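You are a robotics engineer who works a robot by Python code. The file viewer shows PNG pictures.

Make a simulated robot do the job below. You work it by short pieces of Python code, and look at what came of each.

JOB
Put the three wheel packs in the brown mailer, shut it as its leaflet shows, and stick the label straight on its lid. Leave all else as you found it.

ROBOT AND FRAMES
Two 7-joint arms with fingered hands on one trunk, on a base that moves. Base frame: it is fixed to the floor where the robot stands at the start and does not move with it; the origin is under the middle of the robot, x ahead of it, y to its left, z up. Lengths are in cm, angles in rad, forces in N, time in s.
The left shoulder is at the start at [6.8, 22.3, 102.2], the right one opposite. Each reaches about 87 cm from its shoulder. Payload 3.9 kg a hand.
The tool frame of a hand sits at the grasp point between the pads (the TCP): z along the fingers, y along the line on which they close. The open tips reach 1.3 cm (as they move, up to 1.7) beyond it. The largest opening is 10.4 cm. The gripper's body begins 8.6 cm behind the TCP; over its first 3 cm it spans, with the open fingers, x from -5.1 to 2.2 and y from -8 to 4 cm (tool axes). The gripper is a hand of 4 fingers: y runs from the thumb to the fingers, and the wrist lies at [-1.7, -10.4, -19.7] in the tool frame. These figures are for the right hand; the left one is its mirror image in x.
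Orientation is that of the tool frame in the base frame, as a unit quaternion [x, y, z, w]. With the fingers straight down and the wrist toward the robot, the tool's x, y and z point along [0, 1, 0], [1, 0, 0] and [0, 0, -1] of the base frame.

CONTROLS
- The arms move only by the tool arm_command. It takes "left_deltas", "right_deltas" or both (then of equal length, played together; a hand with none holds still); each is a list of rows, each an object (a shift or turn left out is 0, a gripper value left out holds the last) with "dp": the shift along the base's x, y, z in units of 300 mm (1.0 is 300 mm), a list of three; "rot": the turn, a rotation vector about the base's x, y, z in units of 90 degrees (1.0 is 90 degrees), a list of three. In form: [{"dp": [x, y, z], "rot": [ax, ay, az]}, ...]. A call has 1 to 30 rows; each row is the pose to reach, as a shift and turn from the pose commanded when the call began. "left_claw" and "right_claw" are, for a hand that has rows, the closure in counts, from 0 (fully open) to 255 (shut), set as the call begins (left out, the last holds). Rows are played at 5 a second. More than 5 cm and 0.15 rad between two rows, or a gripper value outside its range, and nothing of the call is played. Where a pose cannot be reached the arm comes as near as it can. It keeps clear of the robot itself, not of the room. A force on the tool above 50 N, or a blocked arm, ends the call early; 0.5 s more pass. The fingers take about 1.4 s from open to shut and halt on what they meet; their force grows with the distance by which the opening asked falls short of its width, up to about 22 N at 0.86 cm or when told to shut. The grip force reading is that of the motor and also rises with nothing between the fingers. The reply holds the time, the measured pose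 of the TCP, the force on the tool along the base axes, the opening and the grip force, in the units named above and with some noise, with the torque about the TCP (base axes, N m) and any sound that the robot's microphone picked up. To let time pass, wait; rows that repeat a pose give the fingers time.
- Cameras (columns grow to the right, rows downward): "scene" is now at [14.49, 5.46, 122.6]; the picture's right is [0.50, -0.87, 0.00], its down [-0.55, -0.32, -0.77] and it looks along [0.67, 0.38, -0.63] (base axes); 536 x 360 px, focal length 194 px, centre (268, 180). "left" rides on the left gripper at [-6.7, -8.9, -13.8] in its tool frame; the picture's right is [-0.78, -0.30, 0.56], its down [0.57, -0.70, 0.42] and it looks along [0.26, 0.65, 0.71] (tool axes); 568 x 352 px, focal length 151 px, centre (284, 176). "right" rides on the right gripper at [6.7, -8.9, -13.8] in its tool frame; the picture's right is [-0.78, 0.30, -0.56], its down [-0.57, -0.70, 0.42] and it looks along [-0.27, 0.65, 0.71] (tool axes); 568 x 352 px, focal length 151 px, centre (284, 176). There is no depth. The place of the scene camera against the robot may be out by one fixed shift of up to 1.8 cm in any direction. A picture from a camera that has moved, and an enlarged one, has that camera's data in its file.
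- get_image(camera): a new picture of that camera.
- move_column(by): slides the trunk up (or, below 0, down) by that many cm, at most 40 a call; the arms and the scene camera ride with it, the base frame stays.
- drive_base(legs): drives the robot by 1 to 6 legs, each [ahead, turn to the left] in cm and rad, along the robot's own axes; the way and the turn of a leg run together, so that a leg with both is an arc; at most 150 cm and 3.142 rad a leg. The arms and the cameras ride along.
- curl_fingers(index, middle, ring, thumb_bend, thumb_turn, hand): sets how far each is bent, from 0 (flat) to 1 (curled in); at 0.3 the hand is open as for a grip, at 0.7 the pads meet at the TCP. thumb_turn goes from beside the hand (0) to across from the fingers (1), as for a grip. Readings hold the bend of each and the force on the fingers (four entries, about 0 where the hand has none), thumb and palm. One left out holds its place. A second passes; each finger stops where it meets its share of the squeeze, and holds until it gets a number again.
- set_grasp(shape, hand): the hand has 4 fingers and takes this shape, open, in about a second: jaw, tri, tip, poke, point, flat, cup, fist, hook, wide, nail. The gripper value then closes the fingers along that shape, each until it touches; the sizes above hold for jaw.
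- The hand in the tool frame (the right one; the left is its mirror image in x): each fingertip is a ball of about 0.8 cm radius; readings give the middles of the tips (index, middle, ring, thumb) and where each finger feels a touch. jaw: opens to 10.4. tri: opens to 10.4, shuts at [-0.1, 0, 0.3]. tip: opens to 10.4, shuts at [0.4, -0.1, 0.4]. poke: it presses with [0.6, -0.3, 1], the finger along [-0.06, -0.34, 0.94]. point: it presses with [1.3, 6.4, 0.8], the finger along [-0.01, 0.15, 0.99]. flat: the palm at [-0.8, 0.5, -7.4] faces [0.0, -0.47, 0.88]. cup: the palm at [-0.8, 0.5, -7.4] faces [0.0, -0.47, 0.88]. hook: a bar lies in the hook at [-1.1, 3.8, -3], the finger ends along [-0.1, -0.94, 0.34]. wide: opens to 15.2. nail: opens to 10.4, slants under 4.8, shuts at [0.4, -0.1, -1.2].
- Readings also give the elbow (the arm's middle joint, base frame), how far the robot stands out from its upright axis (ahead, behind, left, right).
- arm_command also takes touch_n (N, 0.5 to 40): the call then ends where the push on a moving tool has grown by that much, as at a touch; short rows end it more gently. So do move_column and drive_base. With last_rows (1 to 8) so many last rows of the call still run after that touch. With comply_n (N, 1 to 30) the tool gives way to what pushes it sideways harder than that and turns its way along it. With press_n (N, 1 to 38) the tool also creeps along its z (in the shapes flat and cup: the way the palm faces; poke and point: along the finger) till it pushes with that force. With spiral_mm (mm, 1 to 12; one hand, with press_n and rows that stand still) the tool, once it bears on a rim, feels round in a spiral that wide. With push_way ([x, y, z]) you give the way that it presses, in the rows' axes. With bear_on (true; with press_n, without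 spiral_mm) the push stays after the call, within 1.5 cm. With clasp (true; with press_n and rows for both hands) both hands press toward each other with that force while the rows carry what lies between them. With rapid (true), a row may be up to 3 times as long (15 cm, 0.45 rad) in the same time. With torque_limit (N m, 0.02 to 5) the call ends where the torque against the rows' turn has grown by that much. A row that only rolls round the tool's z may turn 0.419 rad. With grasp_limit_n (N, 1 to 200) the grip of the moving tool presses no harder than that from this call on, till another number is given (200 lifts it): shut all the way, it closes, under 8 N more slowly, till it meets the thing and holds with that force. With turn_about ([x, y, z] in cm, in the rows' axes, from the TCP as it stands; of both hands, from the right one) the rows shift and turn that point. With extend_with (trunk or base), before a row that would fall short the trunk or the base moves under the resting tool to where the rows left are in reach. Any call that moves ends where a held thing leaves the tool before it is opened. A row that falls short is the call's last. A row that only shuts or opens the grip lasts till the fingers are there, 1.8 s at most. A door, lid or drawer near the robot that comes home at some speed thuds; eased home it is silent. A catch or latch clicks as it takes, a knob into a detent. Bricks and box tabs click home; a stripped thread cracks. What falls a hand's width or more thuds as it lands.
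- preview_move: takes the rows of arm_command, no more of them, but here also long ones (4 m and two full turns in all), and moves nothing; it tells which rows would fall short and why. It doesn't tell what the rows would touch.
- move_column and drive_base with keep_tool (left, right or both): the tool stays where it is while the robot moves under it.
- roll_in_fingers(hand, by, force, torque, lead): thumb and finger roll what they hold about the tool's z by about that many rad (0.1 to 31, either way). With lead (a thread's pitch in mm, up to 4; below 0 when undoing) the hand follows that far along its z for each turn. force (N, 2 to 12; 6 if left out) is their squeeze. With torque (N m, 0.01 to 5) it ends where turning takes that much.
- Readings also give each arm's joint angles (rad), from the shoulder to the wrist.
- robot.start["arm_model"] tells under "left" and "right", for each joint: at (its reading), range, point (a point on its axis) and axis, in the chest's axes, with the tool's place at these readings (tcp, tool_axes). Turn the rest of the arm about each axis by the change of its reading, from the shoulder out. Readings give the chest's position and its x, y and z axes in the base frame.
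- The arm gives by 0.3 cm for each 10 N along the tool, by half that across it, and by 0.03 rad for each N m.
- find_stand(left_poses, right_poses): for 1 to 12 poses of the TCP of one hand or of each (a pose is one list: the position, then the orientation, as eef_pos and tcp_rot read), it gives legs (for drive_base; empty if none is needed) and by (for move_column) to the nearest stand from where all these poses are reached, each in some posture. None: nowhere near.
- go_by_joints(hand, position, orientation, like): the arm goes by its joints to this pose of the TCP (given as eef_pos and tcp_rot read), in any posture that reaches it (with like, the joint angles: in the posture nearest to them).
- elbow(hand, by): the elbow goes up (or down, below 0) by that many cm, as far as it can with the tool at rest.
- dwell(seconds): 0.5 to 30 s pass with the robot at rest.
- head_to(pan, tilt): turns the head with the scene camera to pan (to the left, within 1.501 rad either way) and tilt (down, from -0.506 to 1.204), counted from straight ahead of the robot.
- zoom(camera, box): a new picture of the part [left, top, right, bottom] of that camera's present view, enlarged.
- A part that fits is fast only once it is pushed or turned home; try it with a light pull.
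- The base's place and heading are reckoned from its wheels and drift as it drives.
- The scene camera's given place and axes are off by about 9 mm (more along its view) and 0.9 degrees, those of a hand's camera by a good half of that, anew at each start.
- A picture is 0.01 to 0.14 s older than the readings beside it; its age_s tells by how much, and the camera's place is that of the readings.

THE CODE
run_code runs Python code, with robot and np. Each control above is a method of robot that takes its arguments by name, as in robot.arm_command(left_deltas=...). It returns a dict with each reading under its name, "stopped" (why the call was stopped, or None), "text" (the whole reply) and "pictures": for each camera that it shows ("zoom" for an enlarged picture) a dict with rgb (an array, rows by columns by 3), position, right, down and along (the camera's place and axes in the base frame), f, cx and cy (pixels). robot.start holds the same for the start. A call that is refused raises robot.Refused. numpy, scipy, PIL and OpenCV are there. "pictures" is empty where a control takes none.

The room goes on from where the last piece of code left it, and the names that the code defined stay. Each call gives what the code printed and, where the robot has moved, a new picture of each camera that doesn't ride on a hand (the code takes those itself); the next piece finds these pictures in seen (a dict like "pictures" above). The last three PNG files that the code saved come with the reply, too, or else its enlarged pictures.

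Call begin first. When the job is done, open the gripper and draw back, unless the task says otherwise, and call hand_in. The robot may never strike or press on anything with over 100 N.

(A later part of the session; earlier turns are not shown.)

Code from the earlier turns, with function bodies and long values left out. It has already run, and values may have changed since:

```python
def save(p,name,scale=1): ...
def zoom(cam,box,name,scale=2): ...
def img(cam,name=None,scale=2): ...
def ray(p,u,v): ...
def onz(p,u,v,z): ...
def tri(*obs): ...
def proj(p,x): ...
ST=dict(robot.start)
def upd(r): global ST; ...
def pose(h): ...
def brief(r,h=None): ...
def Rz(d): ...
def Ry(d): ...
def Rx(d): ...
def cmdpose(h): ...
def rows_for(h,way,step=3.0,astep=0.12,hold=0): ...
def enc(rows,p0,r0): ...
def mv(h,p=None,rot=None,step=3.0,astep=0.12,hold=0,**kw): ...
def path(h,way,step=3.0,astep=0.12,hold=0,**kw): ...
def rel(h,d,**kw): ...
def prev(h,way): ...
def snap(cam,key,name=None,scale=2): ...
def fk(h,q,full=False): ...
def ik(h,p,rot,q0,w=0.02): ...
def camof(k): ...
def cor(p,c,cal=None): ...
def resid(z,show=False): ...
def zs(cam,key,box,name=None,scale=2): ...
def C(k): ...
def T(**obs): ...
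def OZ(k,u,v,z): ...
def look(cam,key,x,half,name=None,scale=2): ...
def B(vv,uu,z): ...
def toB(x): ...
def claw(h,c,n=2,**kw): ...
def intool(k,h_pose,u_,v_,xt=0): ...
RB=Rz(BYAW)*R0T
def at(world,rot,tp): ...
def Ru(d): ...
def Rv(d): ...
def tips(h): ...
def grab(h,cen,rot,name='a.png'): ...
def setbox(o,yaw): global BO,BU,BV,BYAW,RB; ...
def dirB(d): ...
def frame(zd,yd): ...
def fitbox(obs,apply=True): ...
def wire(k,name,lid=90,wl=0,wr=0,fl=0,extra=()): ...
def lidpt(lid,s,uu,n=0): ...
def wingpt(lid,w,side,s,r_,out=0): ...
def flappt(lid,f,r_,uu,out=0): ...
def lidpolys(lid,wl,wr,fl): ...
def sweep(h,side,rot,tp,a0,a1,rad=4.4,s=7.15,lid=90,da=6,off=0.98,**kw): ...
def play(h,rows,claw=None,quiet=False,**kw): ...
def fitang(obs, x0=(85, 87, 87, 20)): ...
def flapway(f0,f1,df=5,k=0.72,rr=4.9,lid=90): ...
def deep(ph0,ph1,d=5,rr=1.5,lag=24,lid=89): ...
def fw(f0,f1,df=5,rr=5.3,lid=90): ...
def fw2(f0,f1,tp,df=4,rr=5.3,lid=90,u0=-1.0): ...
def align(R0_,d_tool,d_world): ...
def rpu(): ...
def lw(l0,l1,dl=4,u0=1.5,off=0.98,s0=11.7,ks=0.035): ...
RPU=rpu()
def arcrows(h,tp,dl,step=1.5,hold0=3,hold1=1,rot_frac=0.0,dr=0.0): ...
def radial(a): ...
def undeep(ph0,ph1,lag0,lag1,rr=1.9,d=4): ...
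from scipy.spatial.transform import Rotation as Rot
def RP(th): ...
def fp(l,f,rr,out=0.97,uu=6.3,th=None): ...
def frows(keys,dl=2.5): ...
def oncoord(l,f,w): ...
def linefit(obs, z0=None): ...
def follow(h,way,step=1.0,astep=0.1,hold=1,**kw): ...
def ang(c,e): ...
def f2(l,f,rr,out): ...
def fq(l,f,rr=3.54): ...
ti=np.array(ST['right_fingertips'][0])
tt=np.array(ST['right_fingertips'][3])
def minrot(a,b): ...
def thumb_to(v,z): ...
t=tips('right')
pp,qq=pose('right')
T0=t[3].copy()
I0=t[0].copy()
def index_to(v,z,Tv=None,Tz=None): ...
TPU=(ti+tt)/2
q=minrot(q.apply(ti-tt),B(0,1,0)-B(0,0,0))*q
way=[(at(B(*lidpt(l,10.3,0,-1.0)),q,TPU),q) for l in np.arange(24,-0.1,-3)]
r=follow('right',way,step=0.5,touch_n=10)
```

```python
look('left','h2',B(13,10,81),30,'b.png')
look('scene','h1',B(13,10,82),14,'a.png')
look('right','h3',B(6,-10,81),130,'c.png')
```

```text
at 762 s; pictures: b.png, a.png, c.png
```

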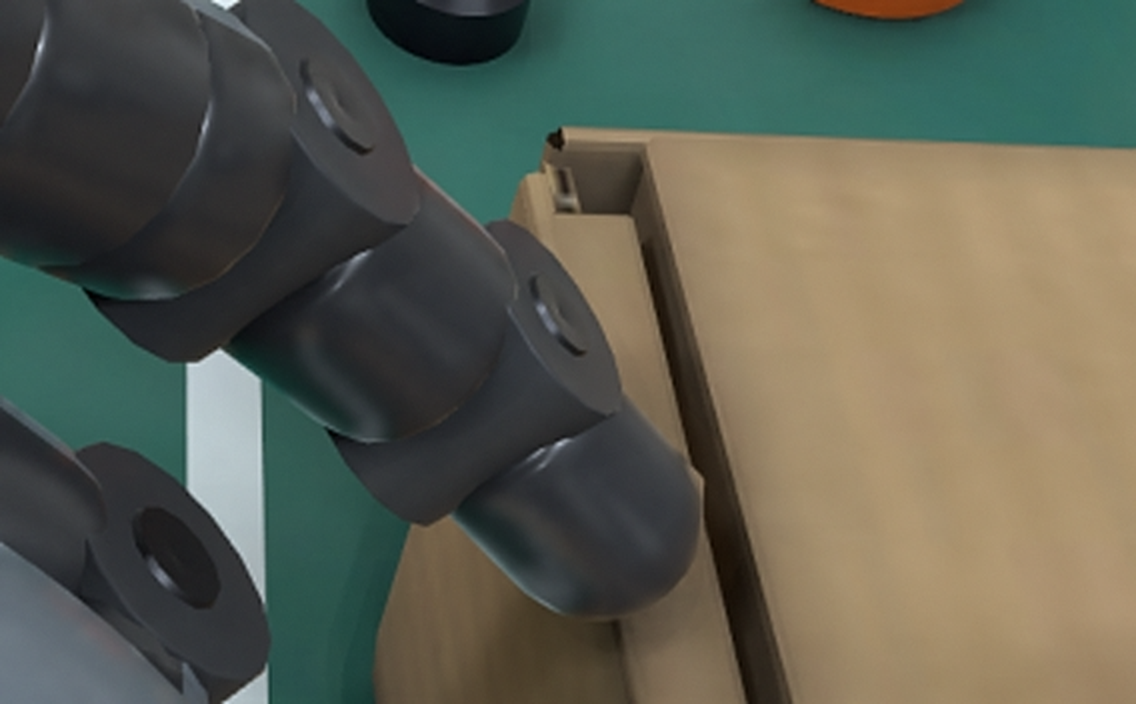

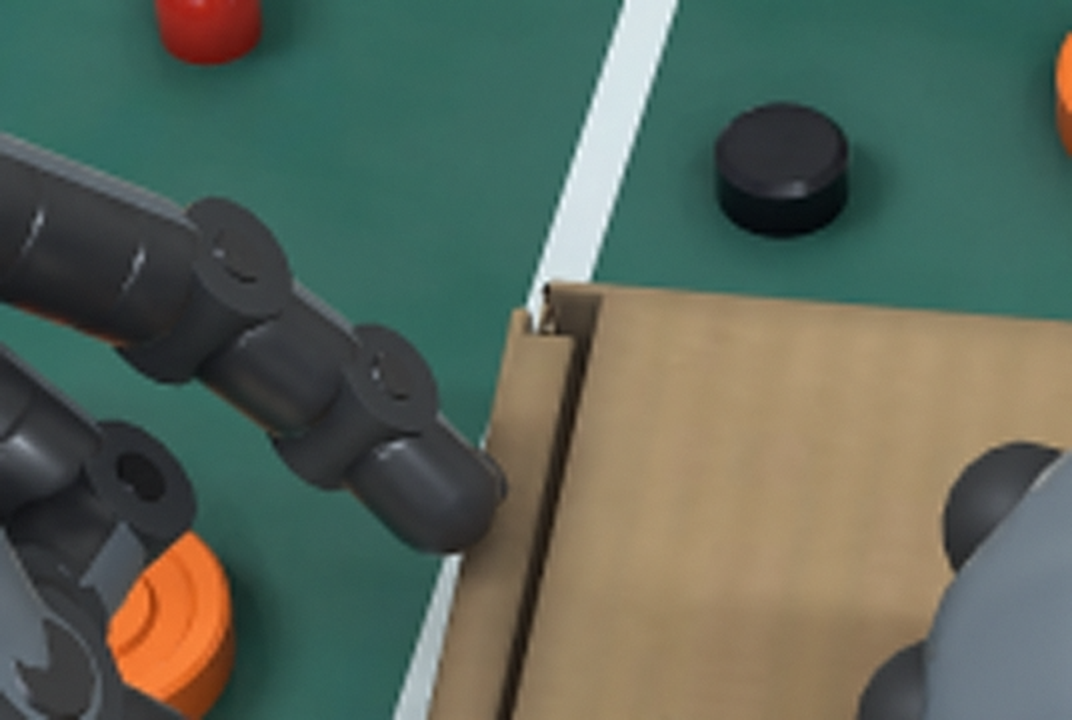

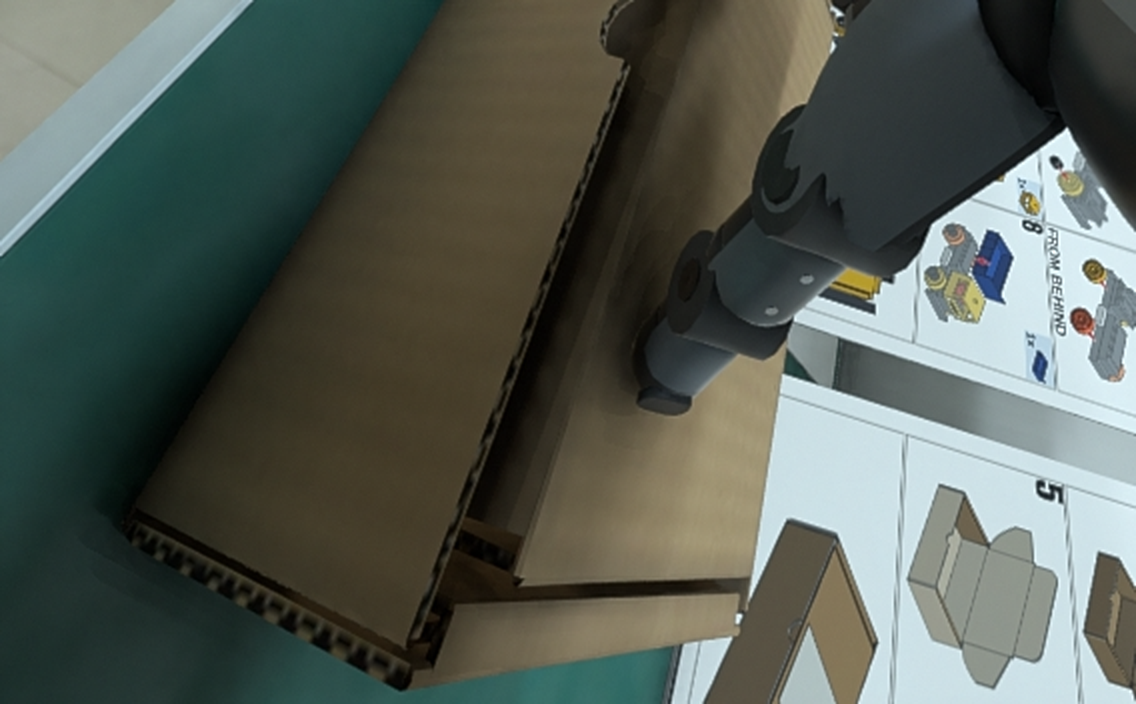

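```python
p,q=pose('right')
dv=B(-1,0,0)-B(0,0,0)
rows=[(p,q)]*7+[(p+dv*x,q) for x in np.arange(0.12,1.21,0.12)]+[(p+dv*1.2,q)]*3
r=play('right',rows,press_n=6,push_way=[0,0,-1])
print(tips('right')[[0,3]],ST['right_finger forces'],ST['left_finger forces'],ST['left_wrist_force'])
look('left','h2',B(5,3,83),130,'b.png')
look('scene','h1',B(4,0,83),40,'a.png')
look('right','h3',B(6,-10,81),130,'c.png')
```

```text
t 766.5 stopped None
  right [65.95, 42.15, 82.99] [0.092, 0.949, 0.011, 0.303] F [2.0, -1.2, 6.3] w 11.76 gf 2.8 ff [5.7, 0.0, 0.1, 0.0, 0.3, 0.0]
  >> left_touch: [[-0.61, 3.83, 1.33], -, -, [0.48, -2.91, 1.34]]
  >> right_touch: [[1.58, 6.22, 0.44], -, -, -]
[[ 1.97  6.75 82.67]
 [ 2.09 -6.49 83.06]] [5.7, 0.0, 0.1, 0.0, 0.3, 0.0] [2.8, 0.0, 0.0, 0.0, 8.1, 0.0] [0.7, 2.5, 9.8]
at 767 s; pictures: scene, b.png, a.png, c.png
```

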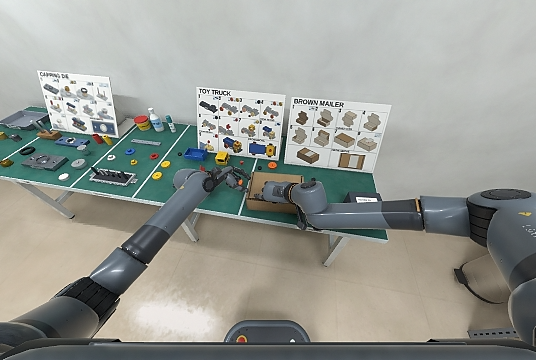

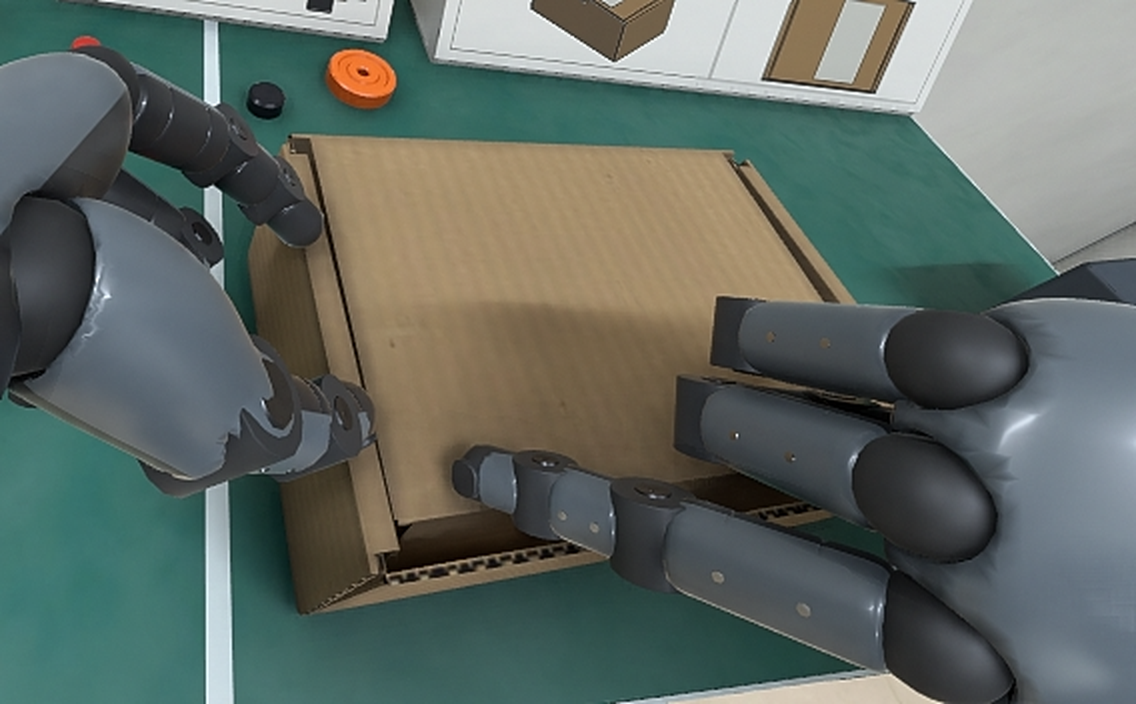

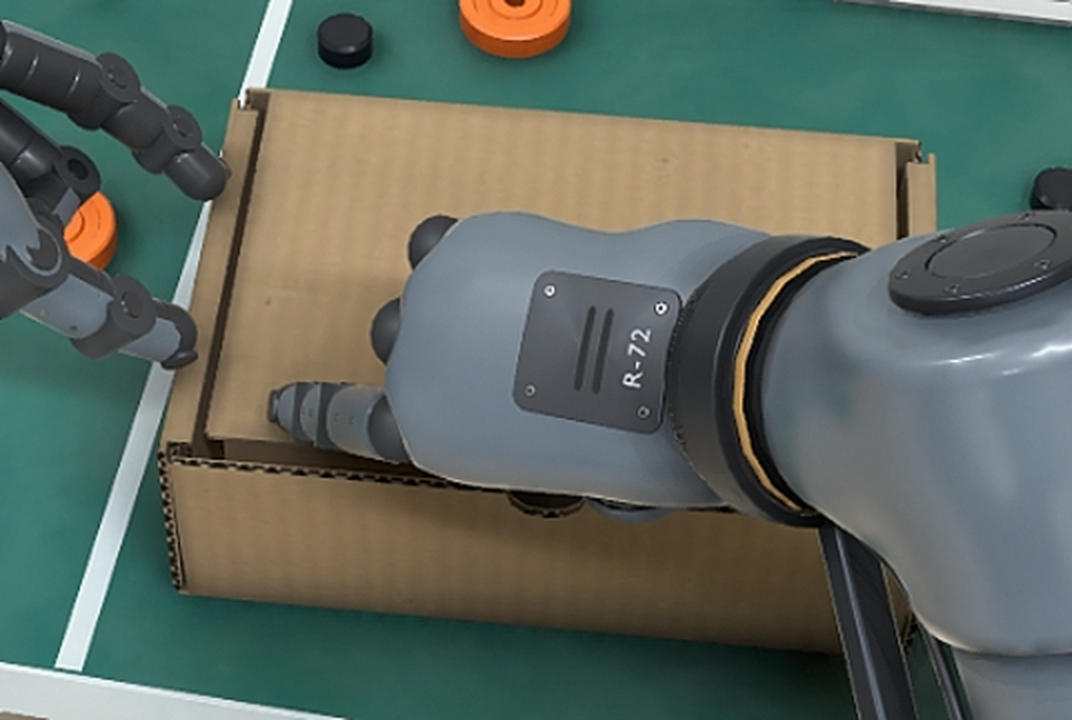

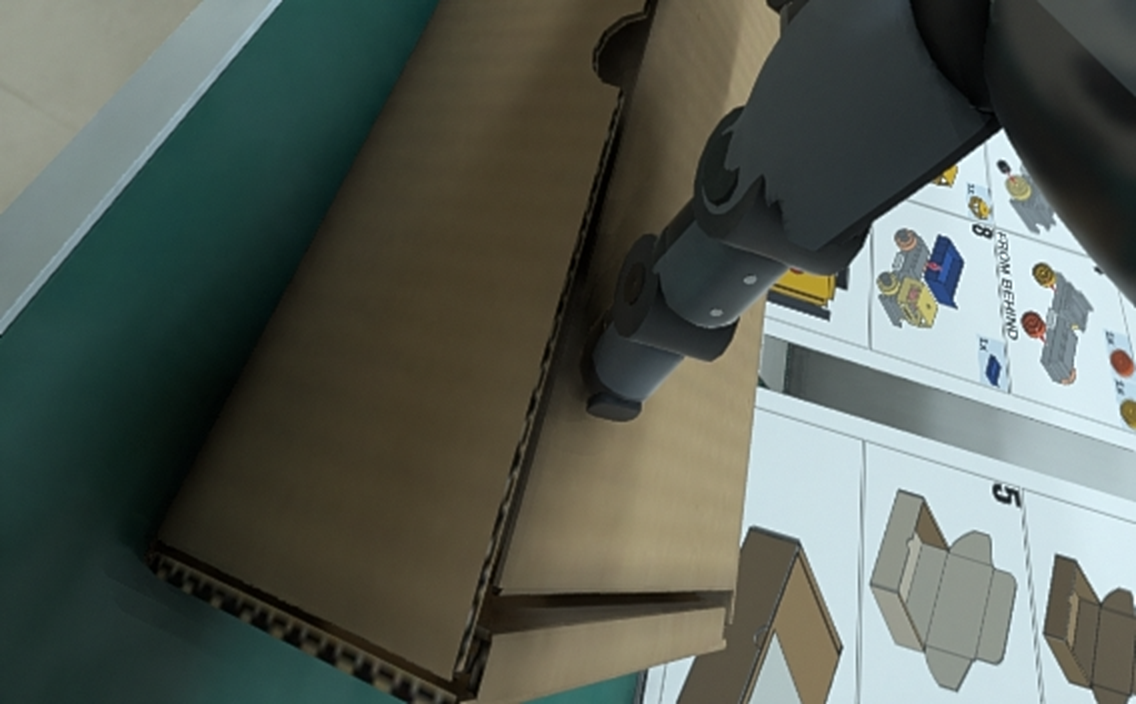

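```python
r=follow('right',[(pose('right')[0]+np.array([0,0,x]),pose('right')[1]) for x in (0.4,0.8,1.2,2,3,5,8)])
look('right','h3',B(6,-10,81),130,'c.png')
r=path('right',[(B(5,-3,94),Ru(-15)*RB),(B(6.9,-3,92),RB)],step=2,astep=0.12,hold=1)
r=upd(robot.set_grasp(shape='wide',hand='right'))
r=upd(robot.dwell(seconds=1.5))
print(ST['right_fingertips'],ST['right_gripper_width'],tips('right'),ST['left_finger forces'],ST['right_joint angles'])
look('left','h2',B(6,0,85),170,'b.png')
look('scene','h1',B(5,0,84),40,'a.png')
```

```text
t 768.9 stopped None
  right [65.74, 42.06, 90.51] [0.088, 0.95, 0.005, 0.301] F [1.0, 0.7, -0.9] w 11.73 gf 0.1 ff [0.0, 0.0, 0.0, 0.0, 0.1, 0.0]
  >> left_touch: [[-0.61, 3.88, 1.38], -, -, [0.49, -2.82, 1.35]]
t 772.5 stopped None
  right [70.1, 38.5, 92.35] [0.739, 0.673, 0.0, 0.001] F [-0.2, 0.0, 0.1] w 11.8 gf 0.1 ff [0.1, 0.0, 0.0, 0.0, 0.0, 0.1]
  >> left_touch: [[-0.6, 3.9, 1.49], -, -, [0.53, -2.79, 1.31]]
[[1.58, 8.36, -1.55], [-1.04, 8.38, -1.37], [-3.68, 8.25, -1.69], [0.05, -8.33, -1.44]] 15.2 [[15.24 -1.46 93.9 ]
 [15.25 -4.09 93.73]
 [15.11 -6.72 94.05]
 [-1.46 -2.93 93.75]] [3.2, 0.1, 0.0, 0.1, 8.0, 0.1] [0.841, 0.679, -1.107, 1.819, 0.412, -1.408, 1.375]
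at 775 s; pictures: scene, c.png, b.png, a.png
```

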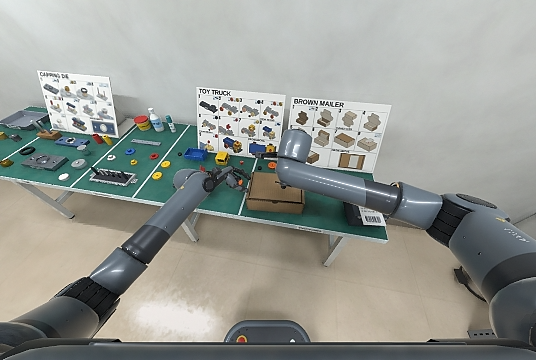

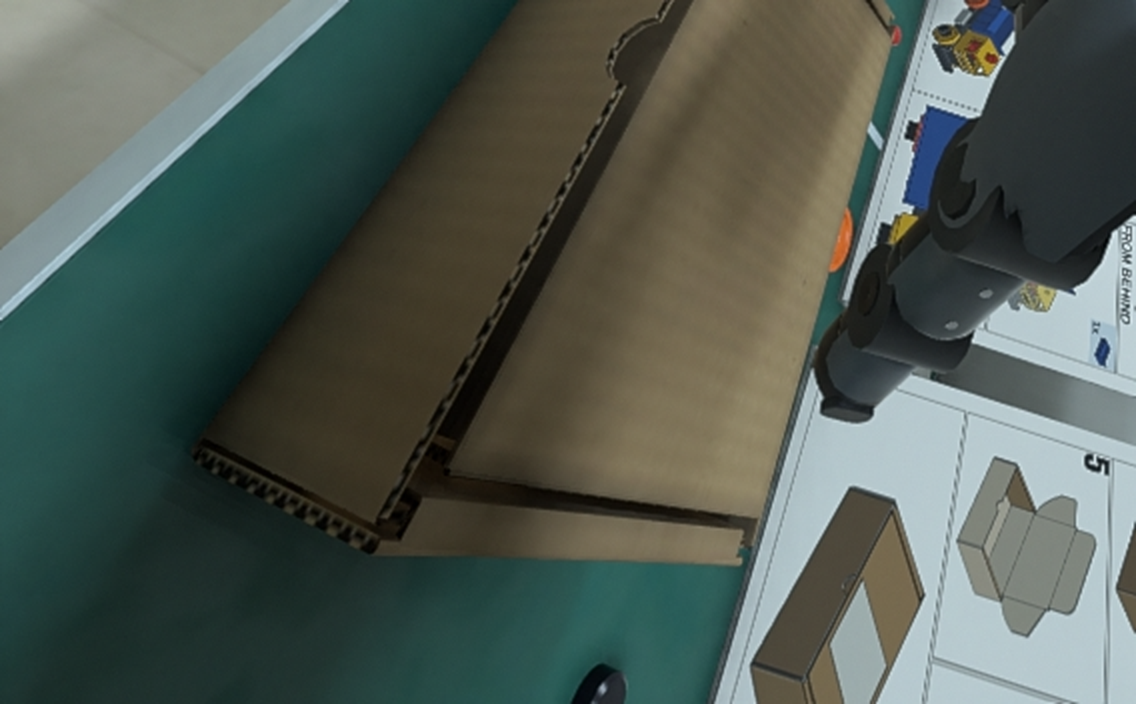

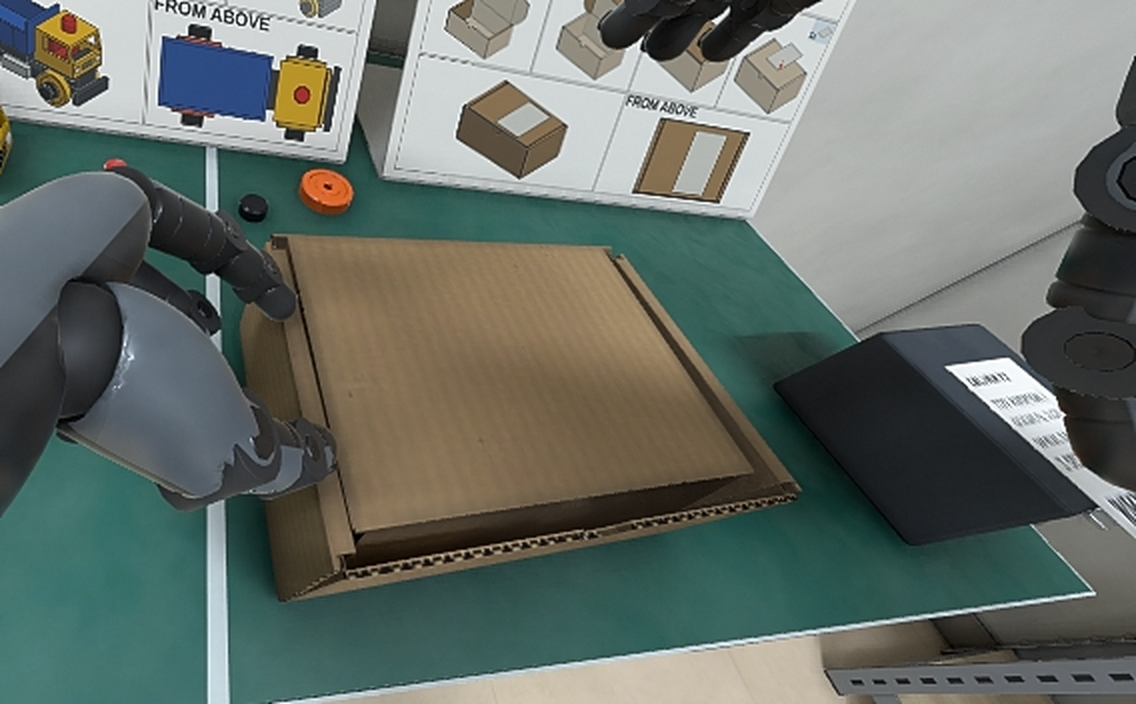

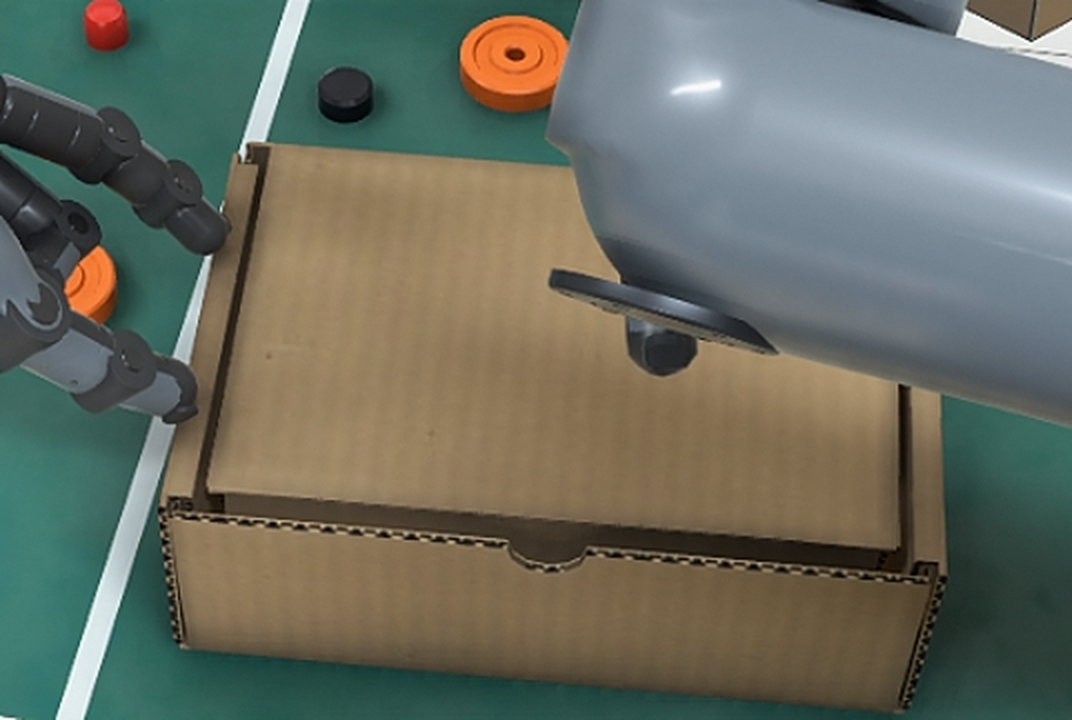

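```python
for k,px in[('h2',(275,236)),('h2',(608,247)),('h1',(250,143)),('h1',(560,167)),('h2',(400,570)),('h2',(760,503)),('h1',(250,524)),('h1',(880,580)),('h1',(210,493)),('h1',(897,548))]:
    print(k,px,toB(OZ(k,px[0],px[1],82.55)).round(2))
r=mv('right',B(7.05,-3.2,84.2),RB,step=2,hold=1)
print(tips('right'))
look('left','h2',B(6,0,84),150,'b.png')
look('right','h3',B(7,-3,83),200,'c.png')
```

```text
h2 (275, 236) [14.02 10.22 82.55]
h2 (608, 247) [ 14.39 -10.23  82.55]
h1 (250, 143) [14.07 10.14 82.55]
h1 (560, 167) [14.19  0.37 82.55]
h2 (400, 570) [-0.1   8.39 82.55]
h2 (760, 503) [ 0.22 -8.2  82.55]
h1 (250, 524) [-0.3   7.77 82.55]
h1 (880, 580) [-0.13 -9.6  82.55]
h1 (210, 493) [ 0.62  9.06 82.55]
h1 (897, 548) [  0.98 -10.06  82.55]
t 776.6 stopped None
  right [70.29, 38.26, 84.2] [0.737, 0.676, 0.0, 0.002] F [-0.7, 0.2, 0.5] w 15.2 gf 0.1 ff [0.1, 0.0, 0.0, 0.0, 0.0, 0.0]
  >> left_touch: [[-0.64, 3.89, 1.42], -, -, [0.53, -2.85, 1.27]]
[[15.43 -1.6  85.77]
 [15.47 -4.22 85.6 ]
 [15.35 -6.86 85.92]
 [-1.25 -3.21 85.62]]
at 777 s; pictures: scene, b.png, c.png
```

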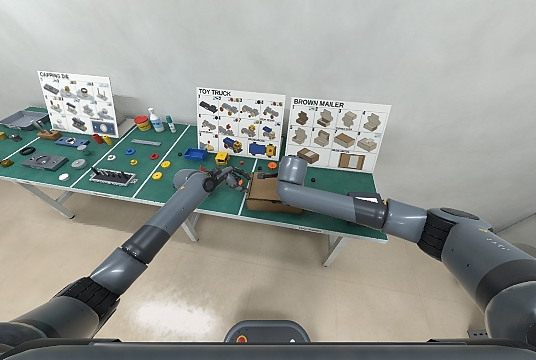

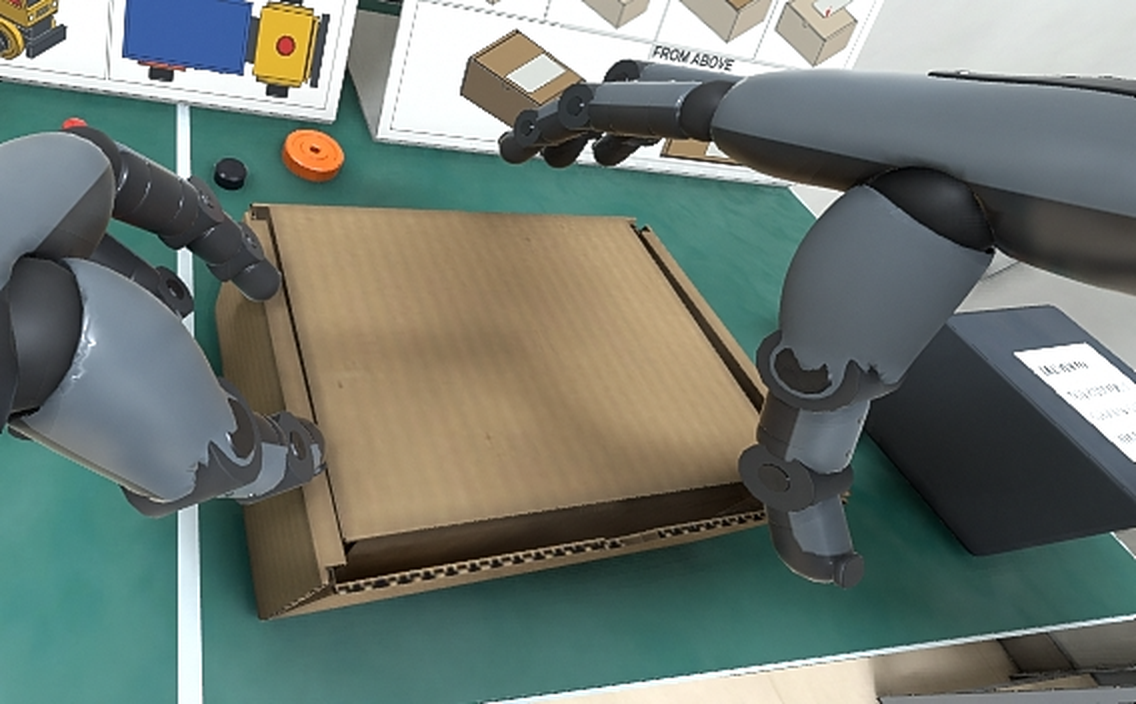

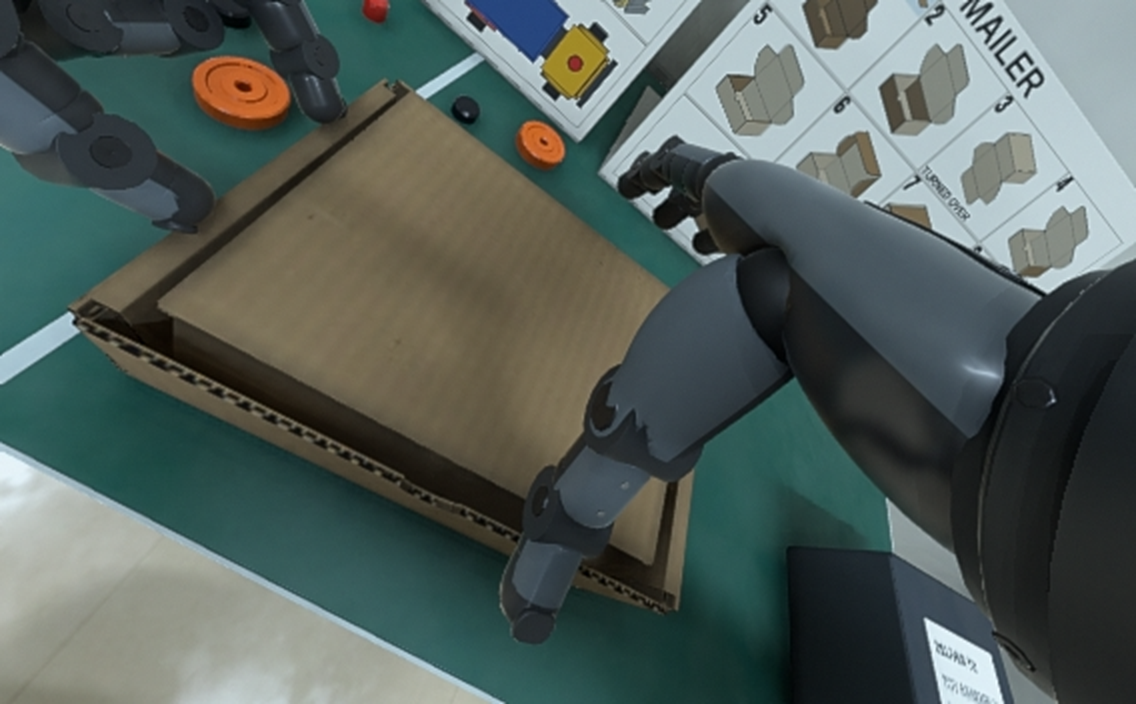

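```python
r=mv('right',B(7.0,-3.2,80.1),RB,step=0.4,touch_n=2)
print(tips('right'),ST['right_touch'])
look('left','h2',B(6,0,84),150,'b.png')
look('right','h3',B(7,-3,83),200,'c.png')
```

```text
t 779.0 stopped stopped in row 10 (right hand): the force on the tool changed by as much as was asked; the commanded pose now lies on the row's line, as far along as the tool got
  right [70.28, 38.32, 81.1] [0.739, 0.674, 0.0, -0.002] F [-1.0, -0.2, 1.5] w 15.2 gf 0.1 ff [0.1, 0.0, 0.1, 0.0, 1.2, 0.1]
  >> left_touch: [[-0.59, 3.93, 1.39], -, -, [0.47, -2.84, 1.35]]
  >> right_touch: [-, -, -, [0.08, -7.29, -1.21]]
  >> stopped in row 10 (right hand): the force on the tool changed by as much as was asked; the commanded pose now lies on the row's line, as far along as the tool got
[[15.44 -1.59 82.63]
 [15.45 -4.21 82.44]
 [15.32 -6.85 82.76]
 [-1.41 -3.08 82.57]] [None, None, None, [0.08, -7.29, -1.21]]
at 779 s; pictures: scene, b.png, c.png
```

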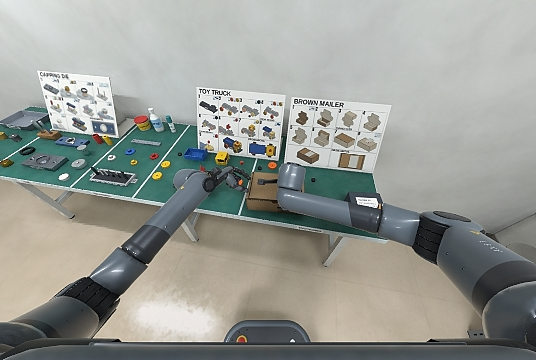

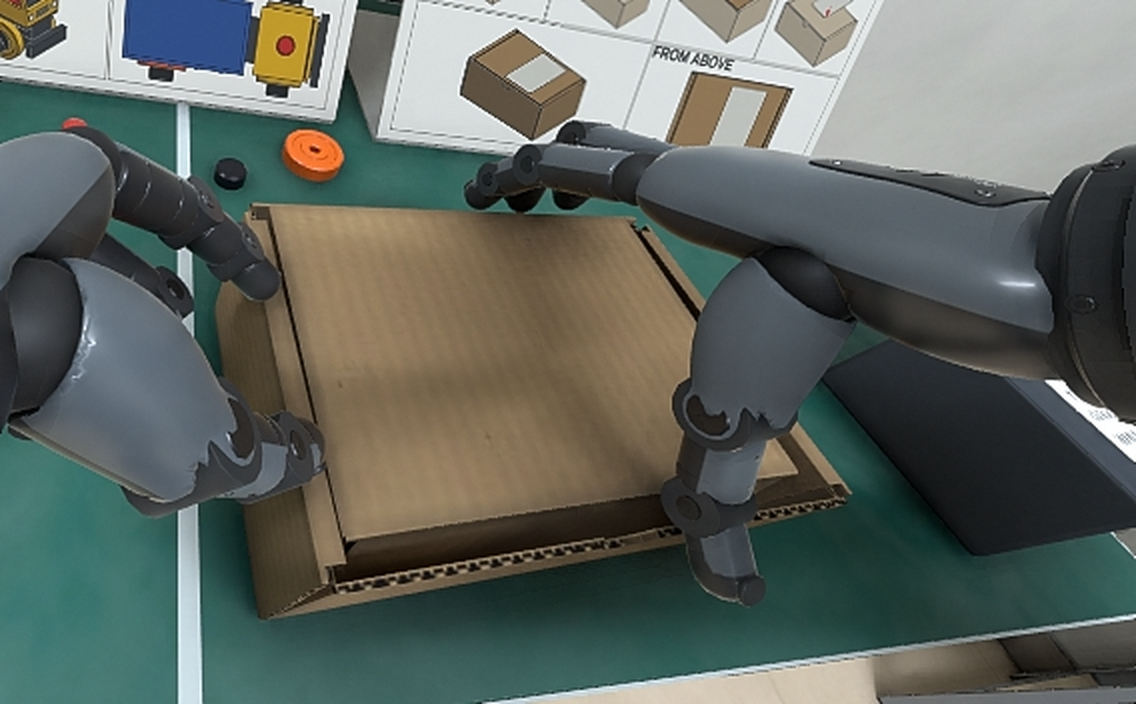

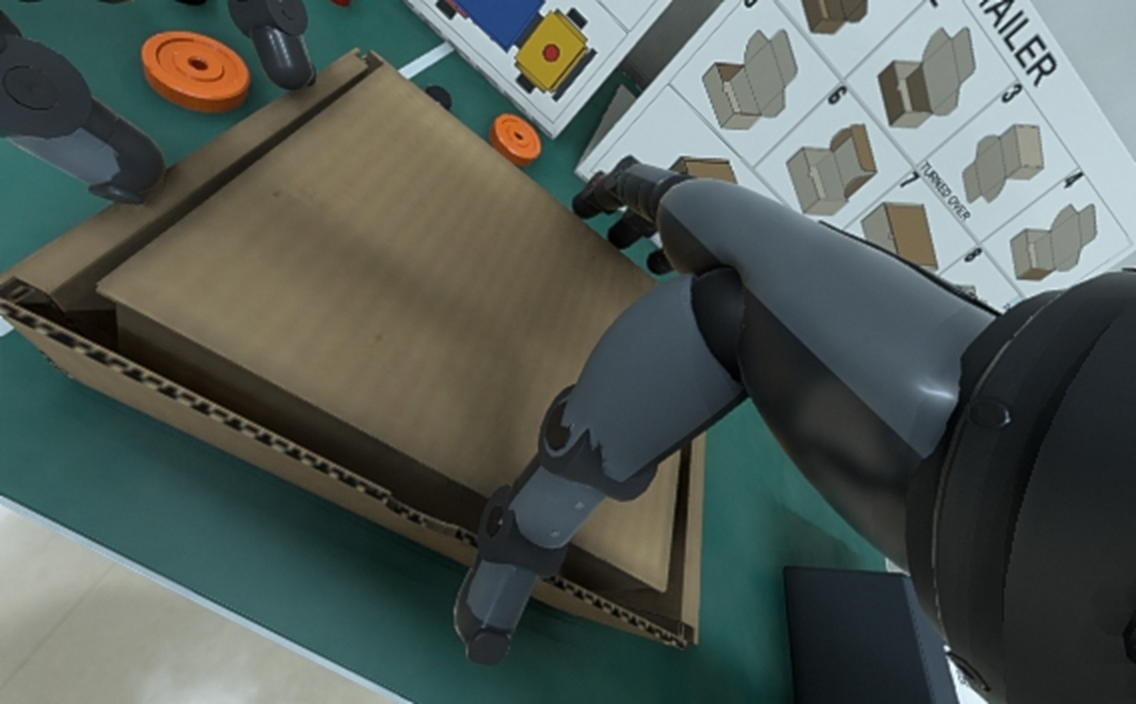

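```python
r=mv('right',B(6.75,-3.2,81.1),RB,step=0.2)
r=mv('right',B(6.75,-3.2,80.5),RB,step=0.2,touch_n=3)
print(tips('right'),ST['right_touch'])
r=claw('right',45,n=5,grasp_limit_n=10)
print(tips('right'),ST['right_touch'],ST['left_finger forces'])
look('left','h2',B(6,0,84),150,'b.png')
look('right','h3',B(7,-3,83),200,'c.png')
```

```text
t 779.9 stopped None
  right [70.07, 38.35, 81.17] [0.739, 0.674, 0.0, -0.001] F [1.1, 0.8, 0.7] w 15.2 gf 0.1 ff [0.4, 0.2, 0.1, 0.1, 0.1, 0.1]
  >> left_touch: [[-0.67, 3.9, 1.4], -, -, [0.47, -2.77, 1.28]]
  >> right_touch: [[1.48, 7.69, -1.34], -, -, -]
t 781.1 stopped stopped in row 4 (right hand): the force on the tool changed by as much as was asked; the commanded pose now lies on the row's line, as far along as the tool got
  right [69.94, 38.38, 81.08] [0.739, 0.674, 0.0, -0.002] F [0.3, -0.2, 1.5] w 15.2 gf 0.0 ff [1.1, 0.0, 0.0, 0.0, 1.1, 0.0]
  >> left_touch: [[-0.64, 3.9, 1.37], -, -, [0.48, -2.87, 1.21]]
  >> right_touch: [[1.54, 7.56, -1.42], -, -, [0.23, -6.92, -1.39]]
  >> stopped in row 4 (right hand): the force on the tool changed by as much as was asked; the commanded pose now lies on the row's line, as far along as the tool got
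[[15.09 -1.56 82.61]
 [15.11 -4.18 82.42]
 [15.18 -6.87 82.69]
 [-1.75 -3.05 82.55]] [[1.54, 7.56, -1.42], None, None, [0.23, -6.92, -1.39]]
t 782.6 stopped None
  right [70.02, 38.36, 81.23] [0.738, 0.675, 0.0, -0.002] F [1.4, 1.1, 4.1] w 14.21 gf 4.9 ff [1.9, 1.6, 1.0, 0.0, 4.4, 0.0]
  >> left_touch: [[-0.62, 3.91, 1.43], -, -, [0.55, -2.73, 1.44]]
  >> right_touch: [[1.4, 7.28, -1.17], [-1.11, 7.27, -0.9], [-3.73, 7.2, -1.28], [0.11, -6.63, -1.18]]
[[14.7  -1.62 82.26]
 [14.66 -4.25 82.  ]
 [14.71 -6.76 82.51]
 [-1.18 -3.1  82.36]] [[1.4, 7.28, -1.17], [-1.11, 7.27, -0.9], [-3.73, 7.2, -1.28], [0.11, -6.63, -1.18]] [1.6, 0.0, 0.0, 0.0, 9.9, 0.0]
at 783 s; pictures: scene, b.png, c.png
```

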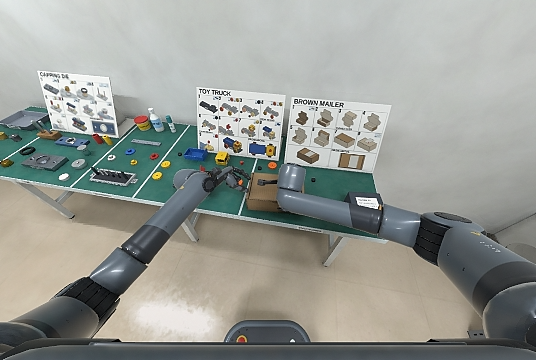

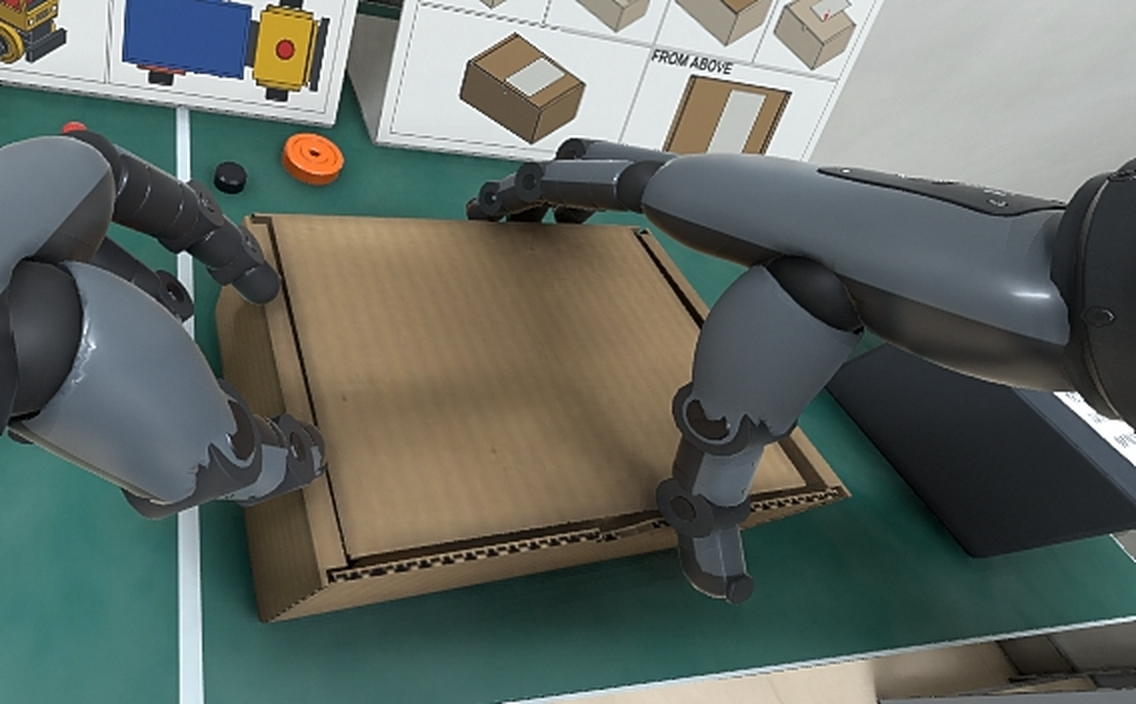

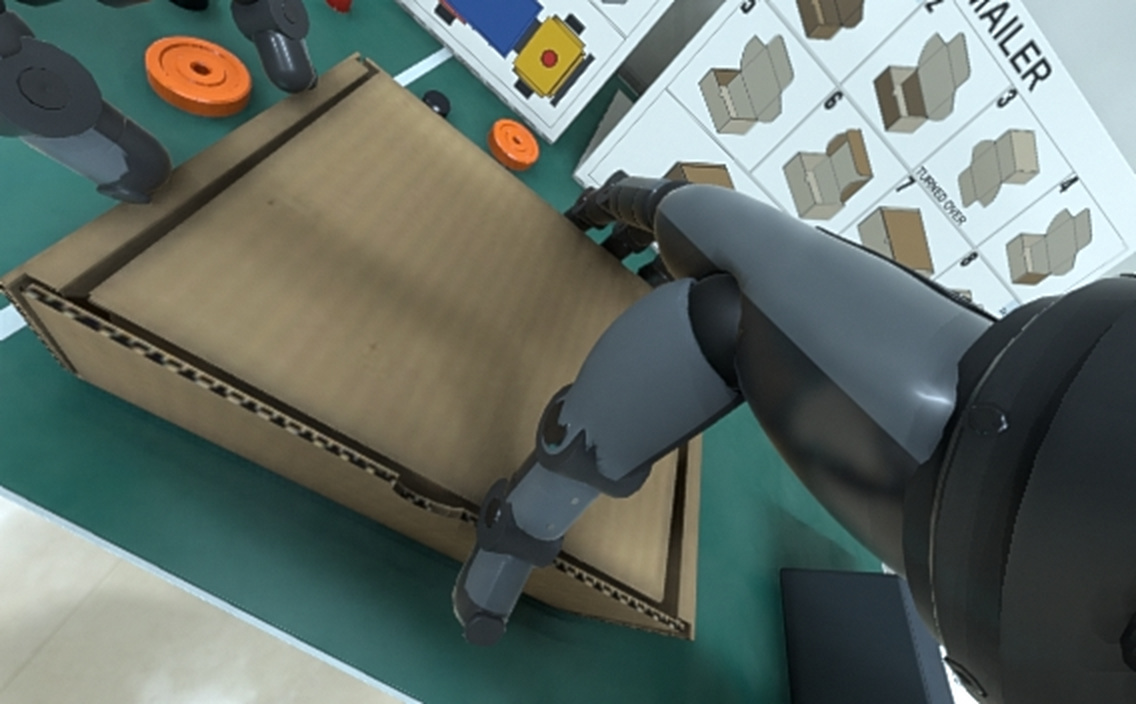

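```python
r=claw('right',60,n=6)
print(tips('right'),ST['left_finger forces'])
look('left','h4',B(6,0,84),150,'a.png')
r=upd(robot.dwell(seconds=5))
r=claw('right',0,n=6)
r=follow('right',[(pose('right')[0]+np.array([0,0,x]),RB) for x in (0.5,1,2,4,7)])
look('left','h2',B(6,0,84),150,'b.png')
look('right','h3',B(7,0,83),200,'c.png')
```

```text
t 783.9 stopped None
  right [69.98, 38.36, 81.22] [0.738, 0.675, -0.001, -0.003] F [1.1, 0.3, 3.8] w 14.26 gf 5.1 ff [2.0, 1.1, 1.1, 0.0, 5.0, 0.0]
  >> left_touch: [[-0.62, 3.88, 1.39], -, -, [0.5, -2.79, 1.43]]
  >> right_touch: [[1.5, 7.17, -1.25], [-1.04, 7.23, -0.98], [-3.72, 7.21, -1.27], [0.04, -6.56, -1.22]]
[[14.66 -1.63 82.23]
 [14.63 -4.26 82.03]
 [14.67 -6.77 82.48]
 [-1.17 -3.08 82.34]] [1.6, 0.1, 0.1, 0.0, 10.2, 0.1]
t 791.9 stopped None
  right [69.97, 38.38, 81.27] [0.737, 0.675, -0.003, -0.005] F [-0.4, 0.4, 0.2] w 15.16 gf 0.0 ff [0.0, 0.1, 0.0, 0.0, 0.1, 0.0]
  >> left_touch: [[-0.59, 3.93, 1.35], -, -, [0.52, -2.89, 1.35]]
t 793.9 stopped None
  right [69.92, 38.25, 88.06] [0.74, 0.673, 0.002, 0.006] F [-0.4, -0.3, 0.0] w 15.16 gf 0.0 ff [0.0, 0.0, 0.0, 0.0, 0.0, 0.1]
  >> left_touch: [[-0.56, 3.92, 1.47], -, -, [0.52, -2.91, 1.37]]
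at 794 s; pictures: scene, a.png, b.png, c.png
```

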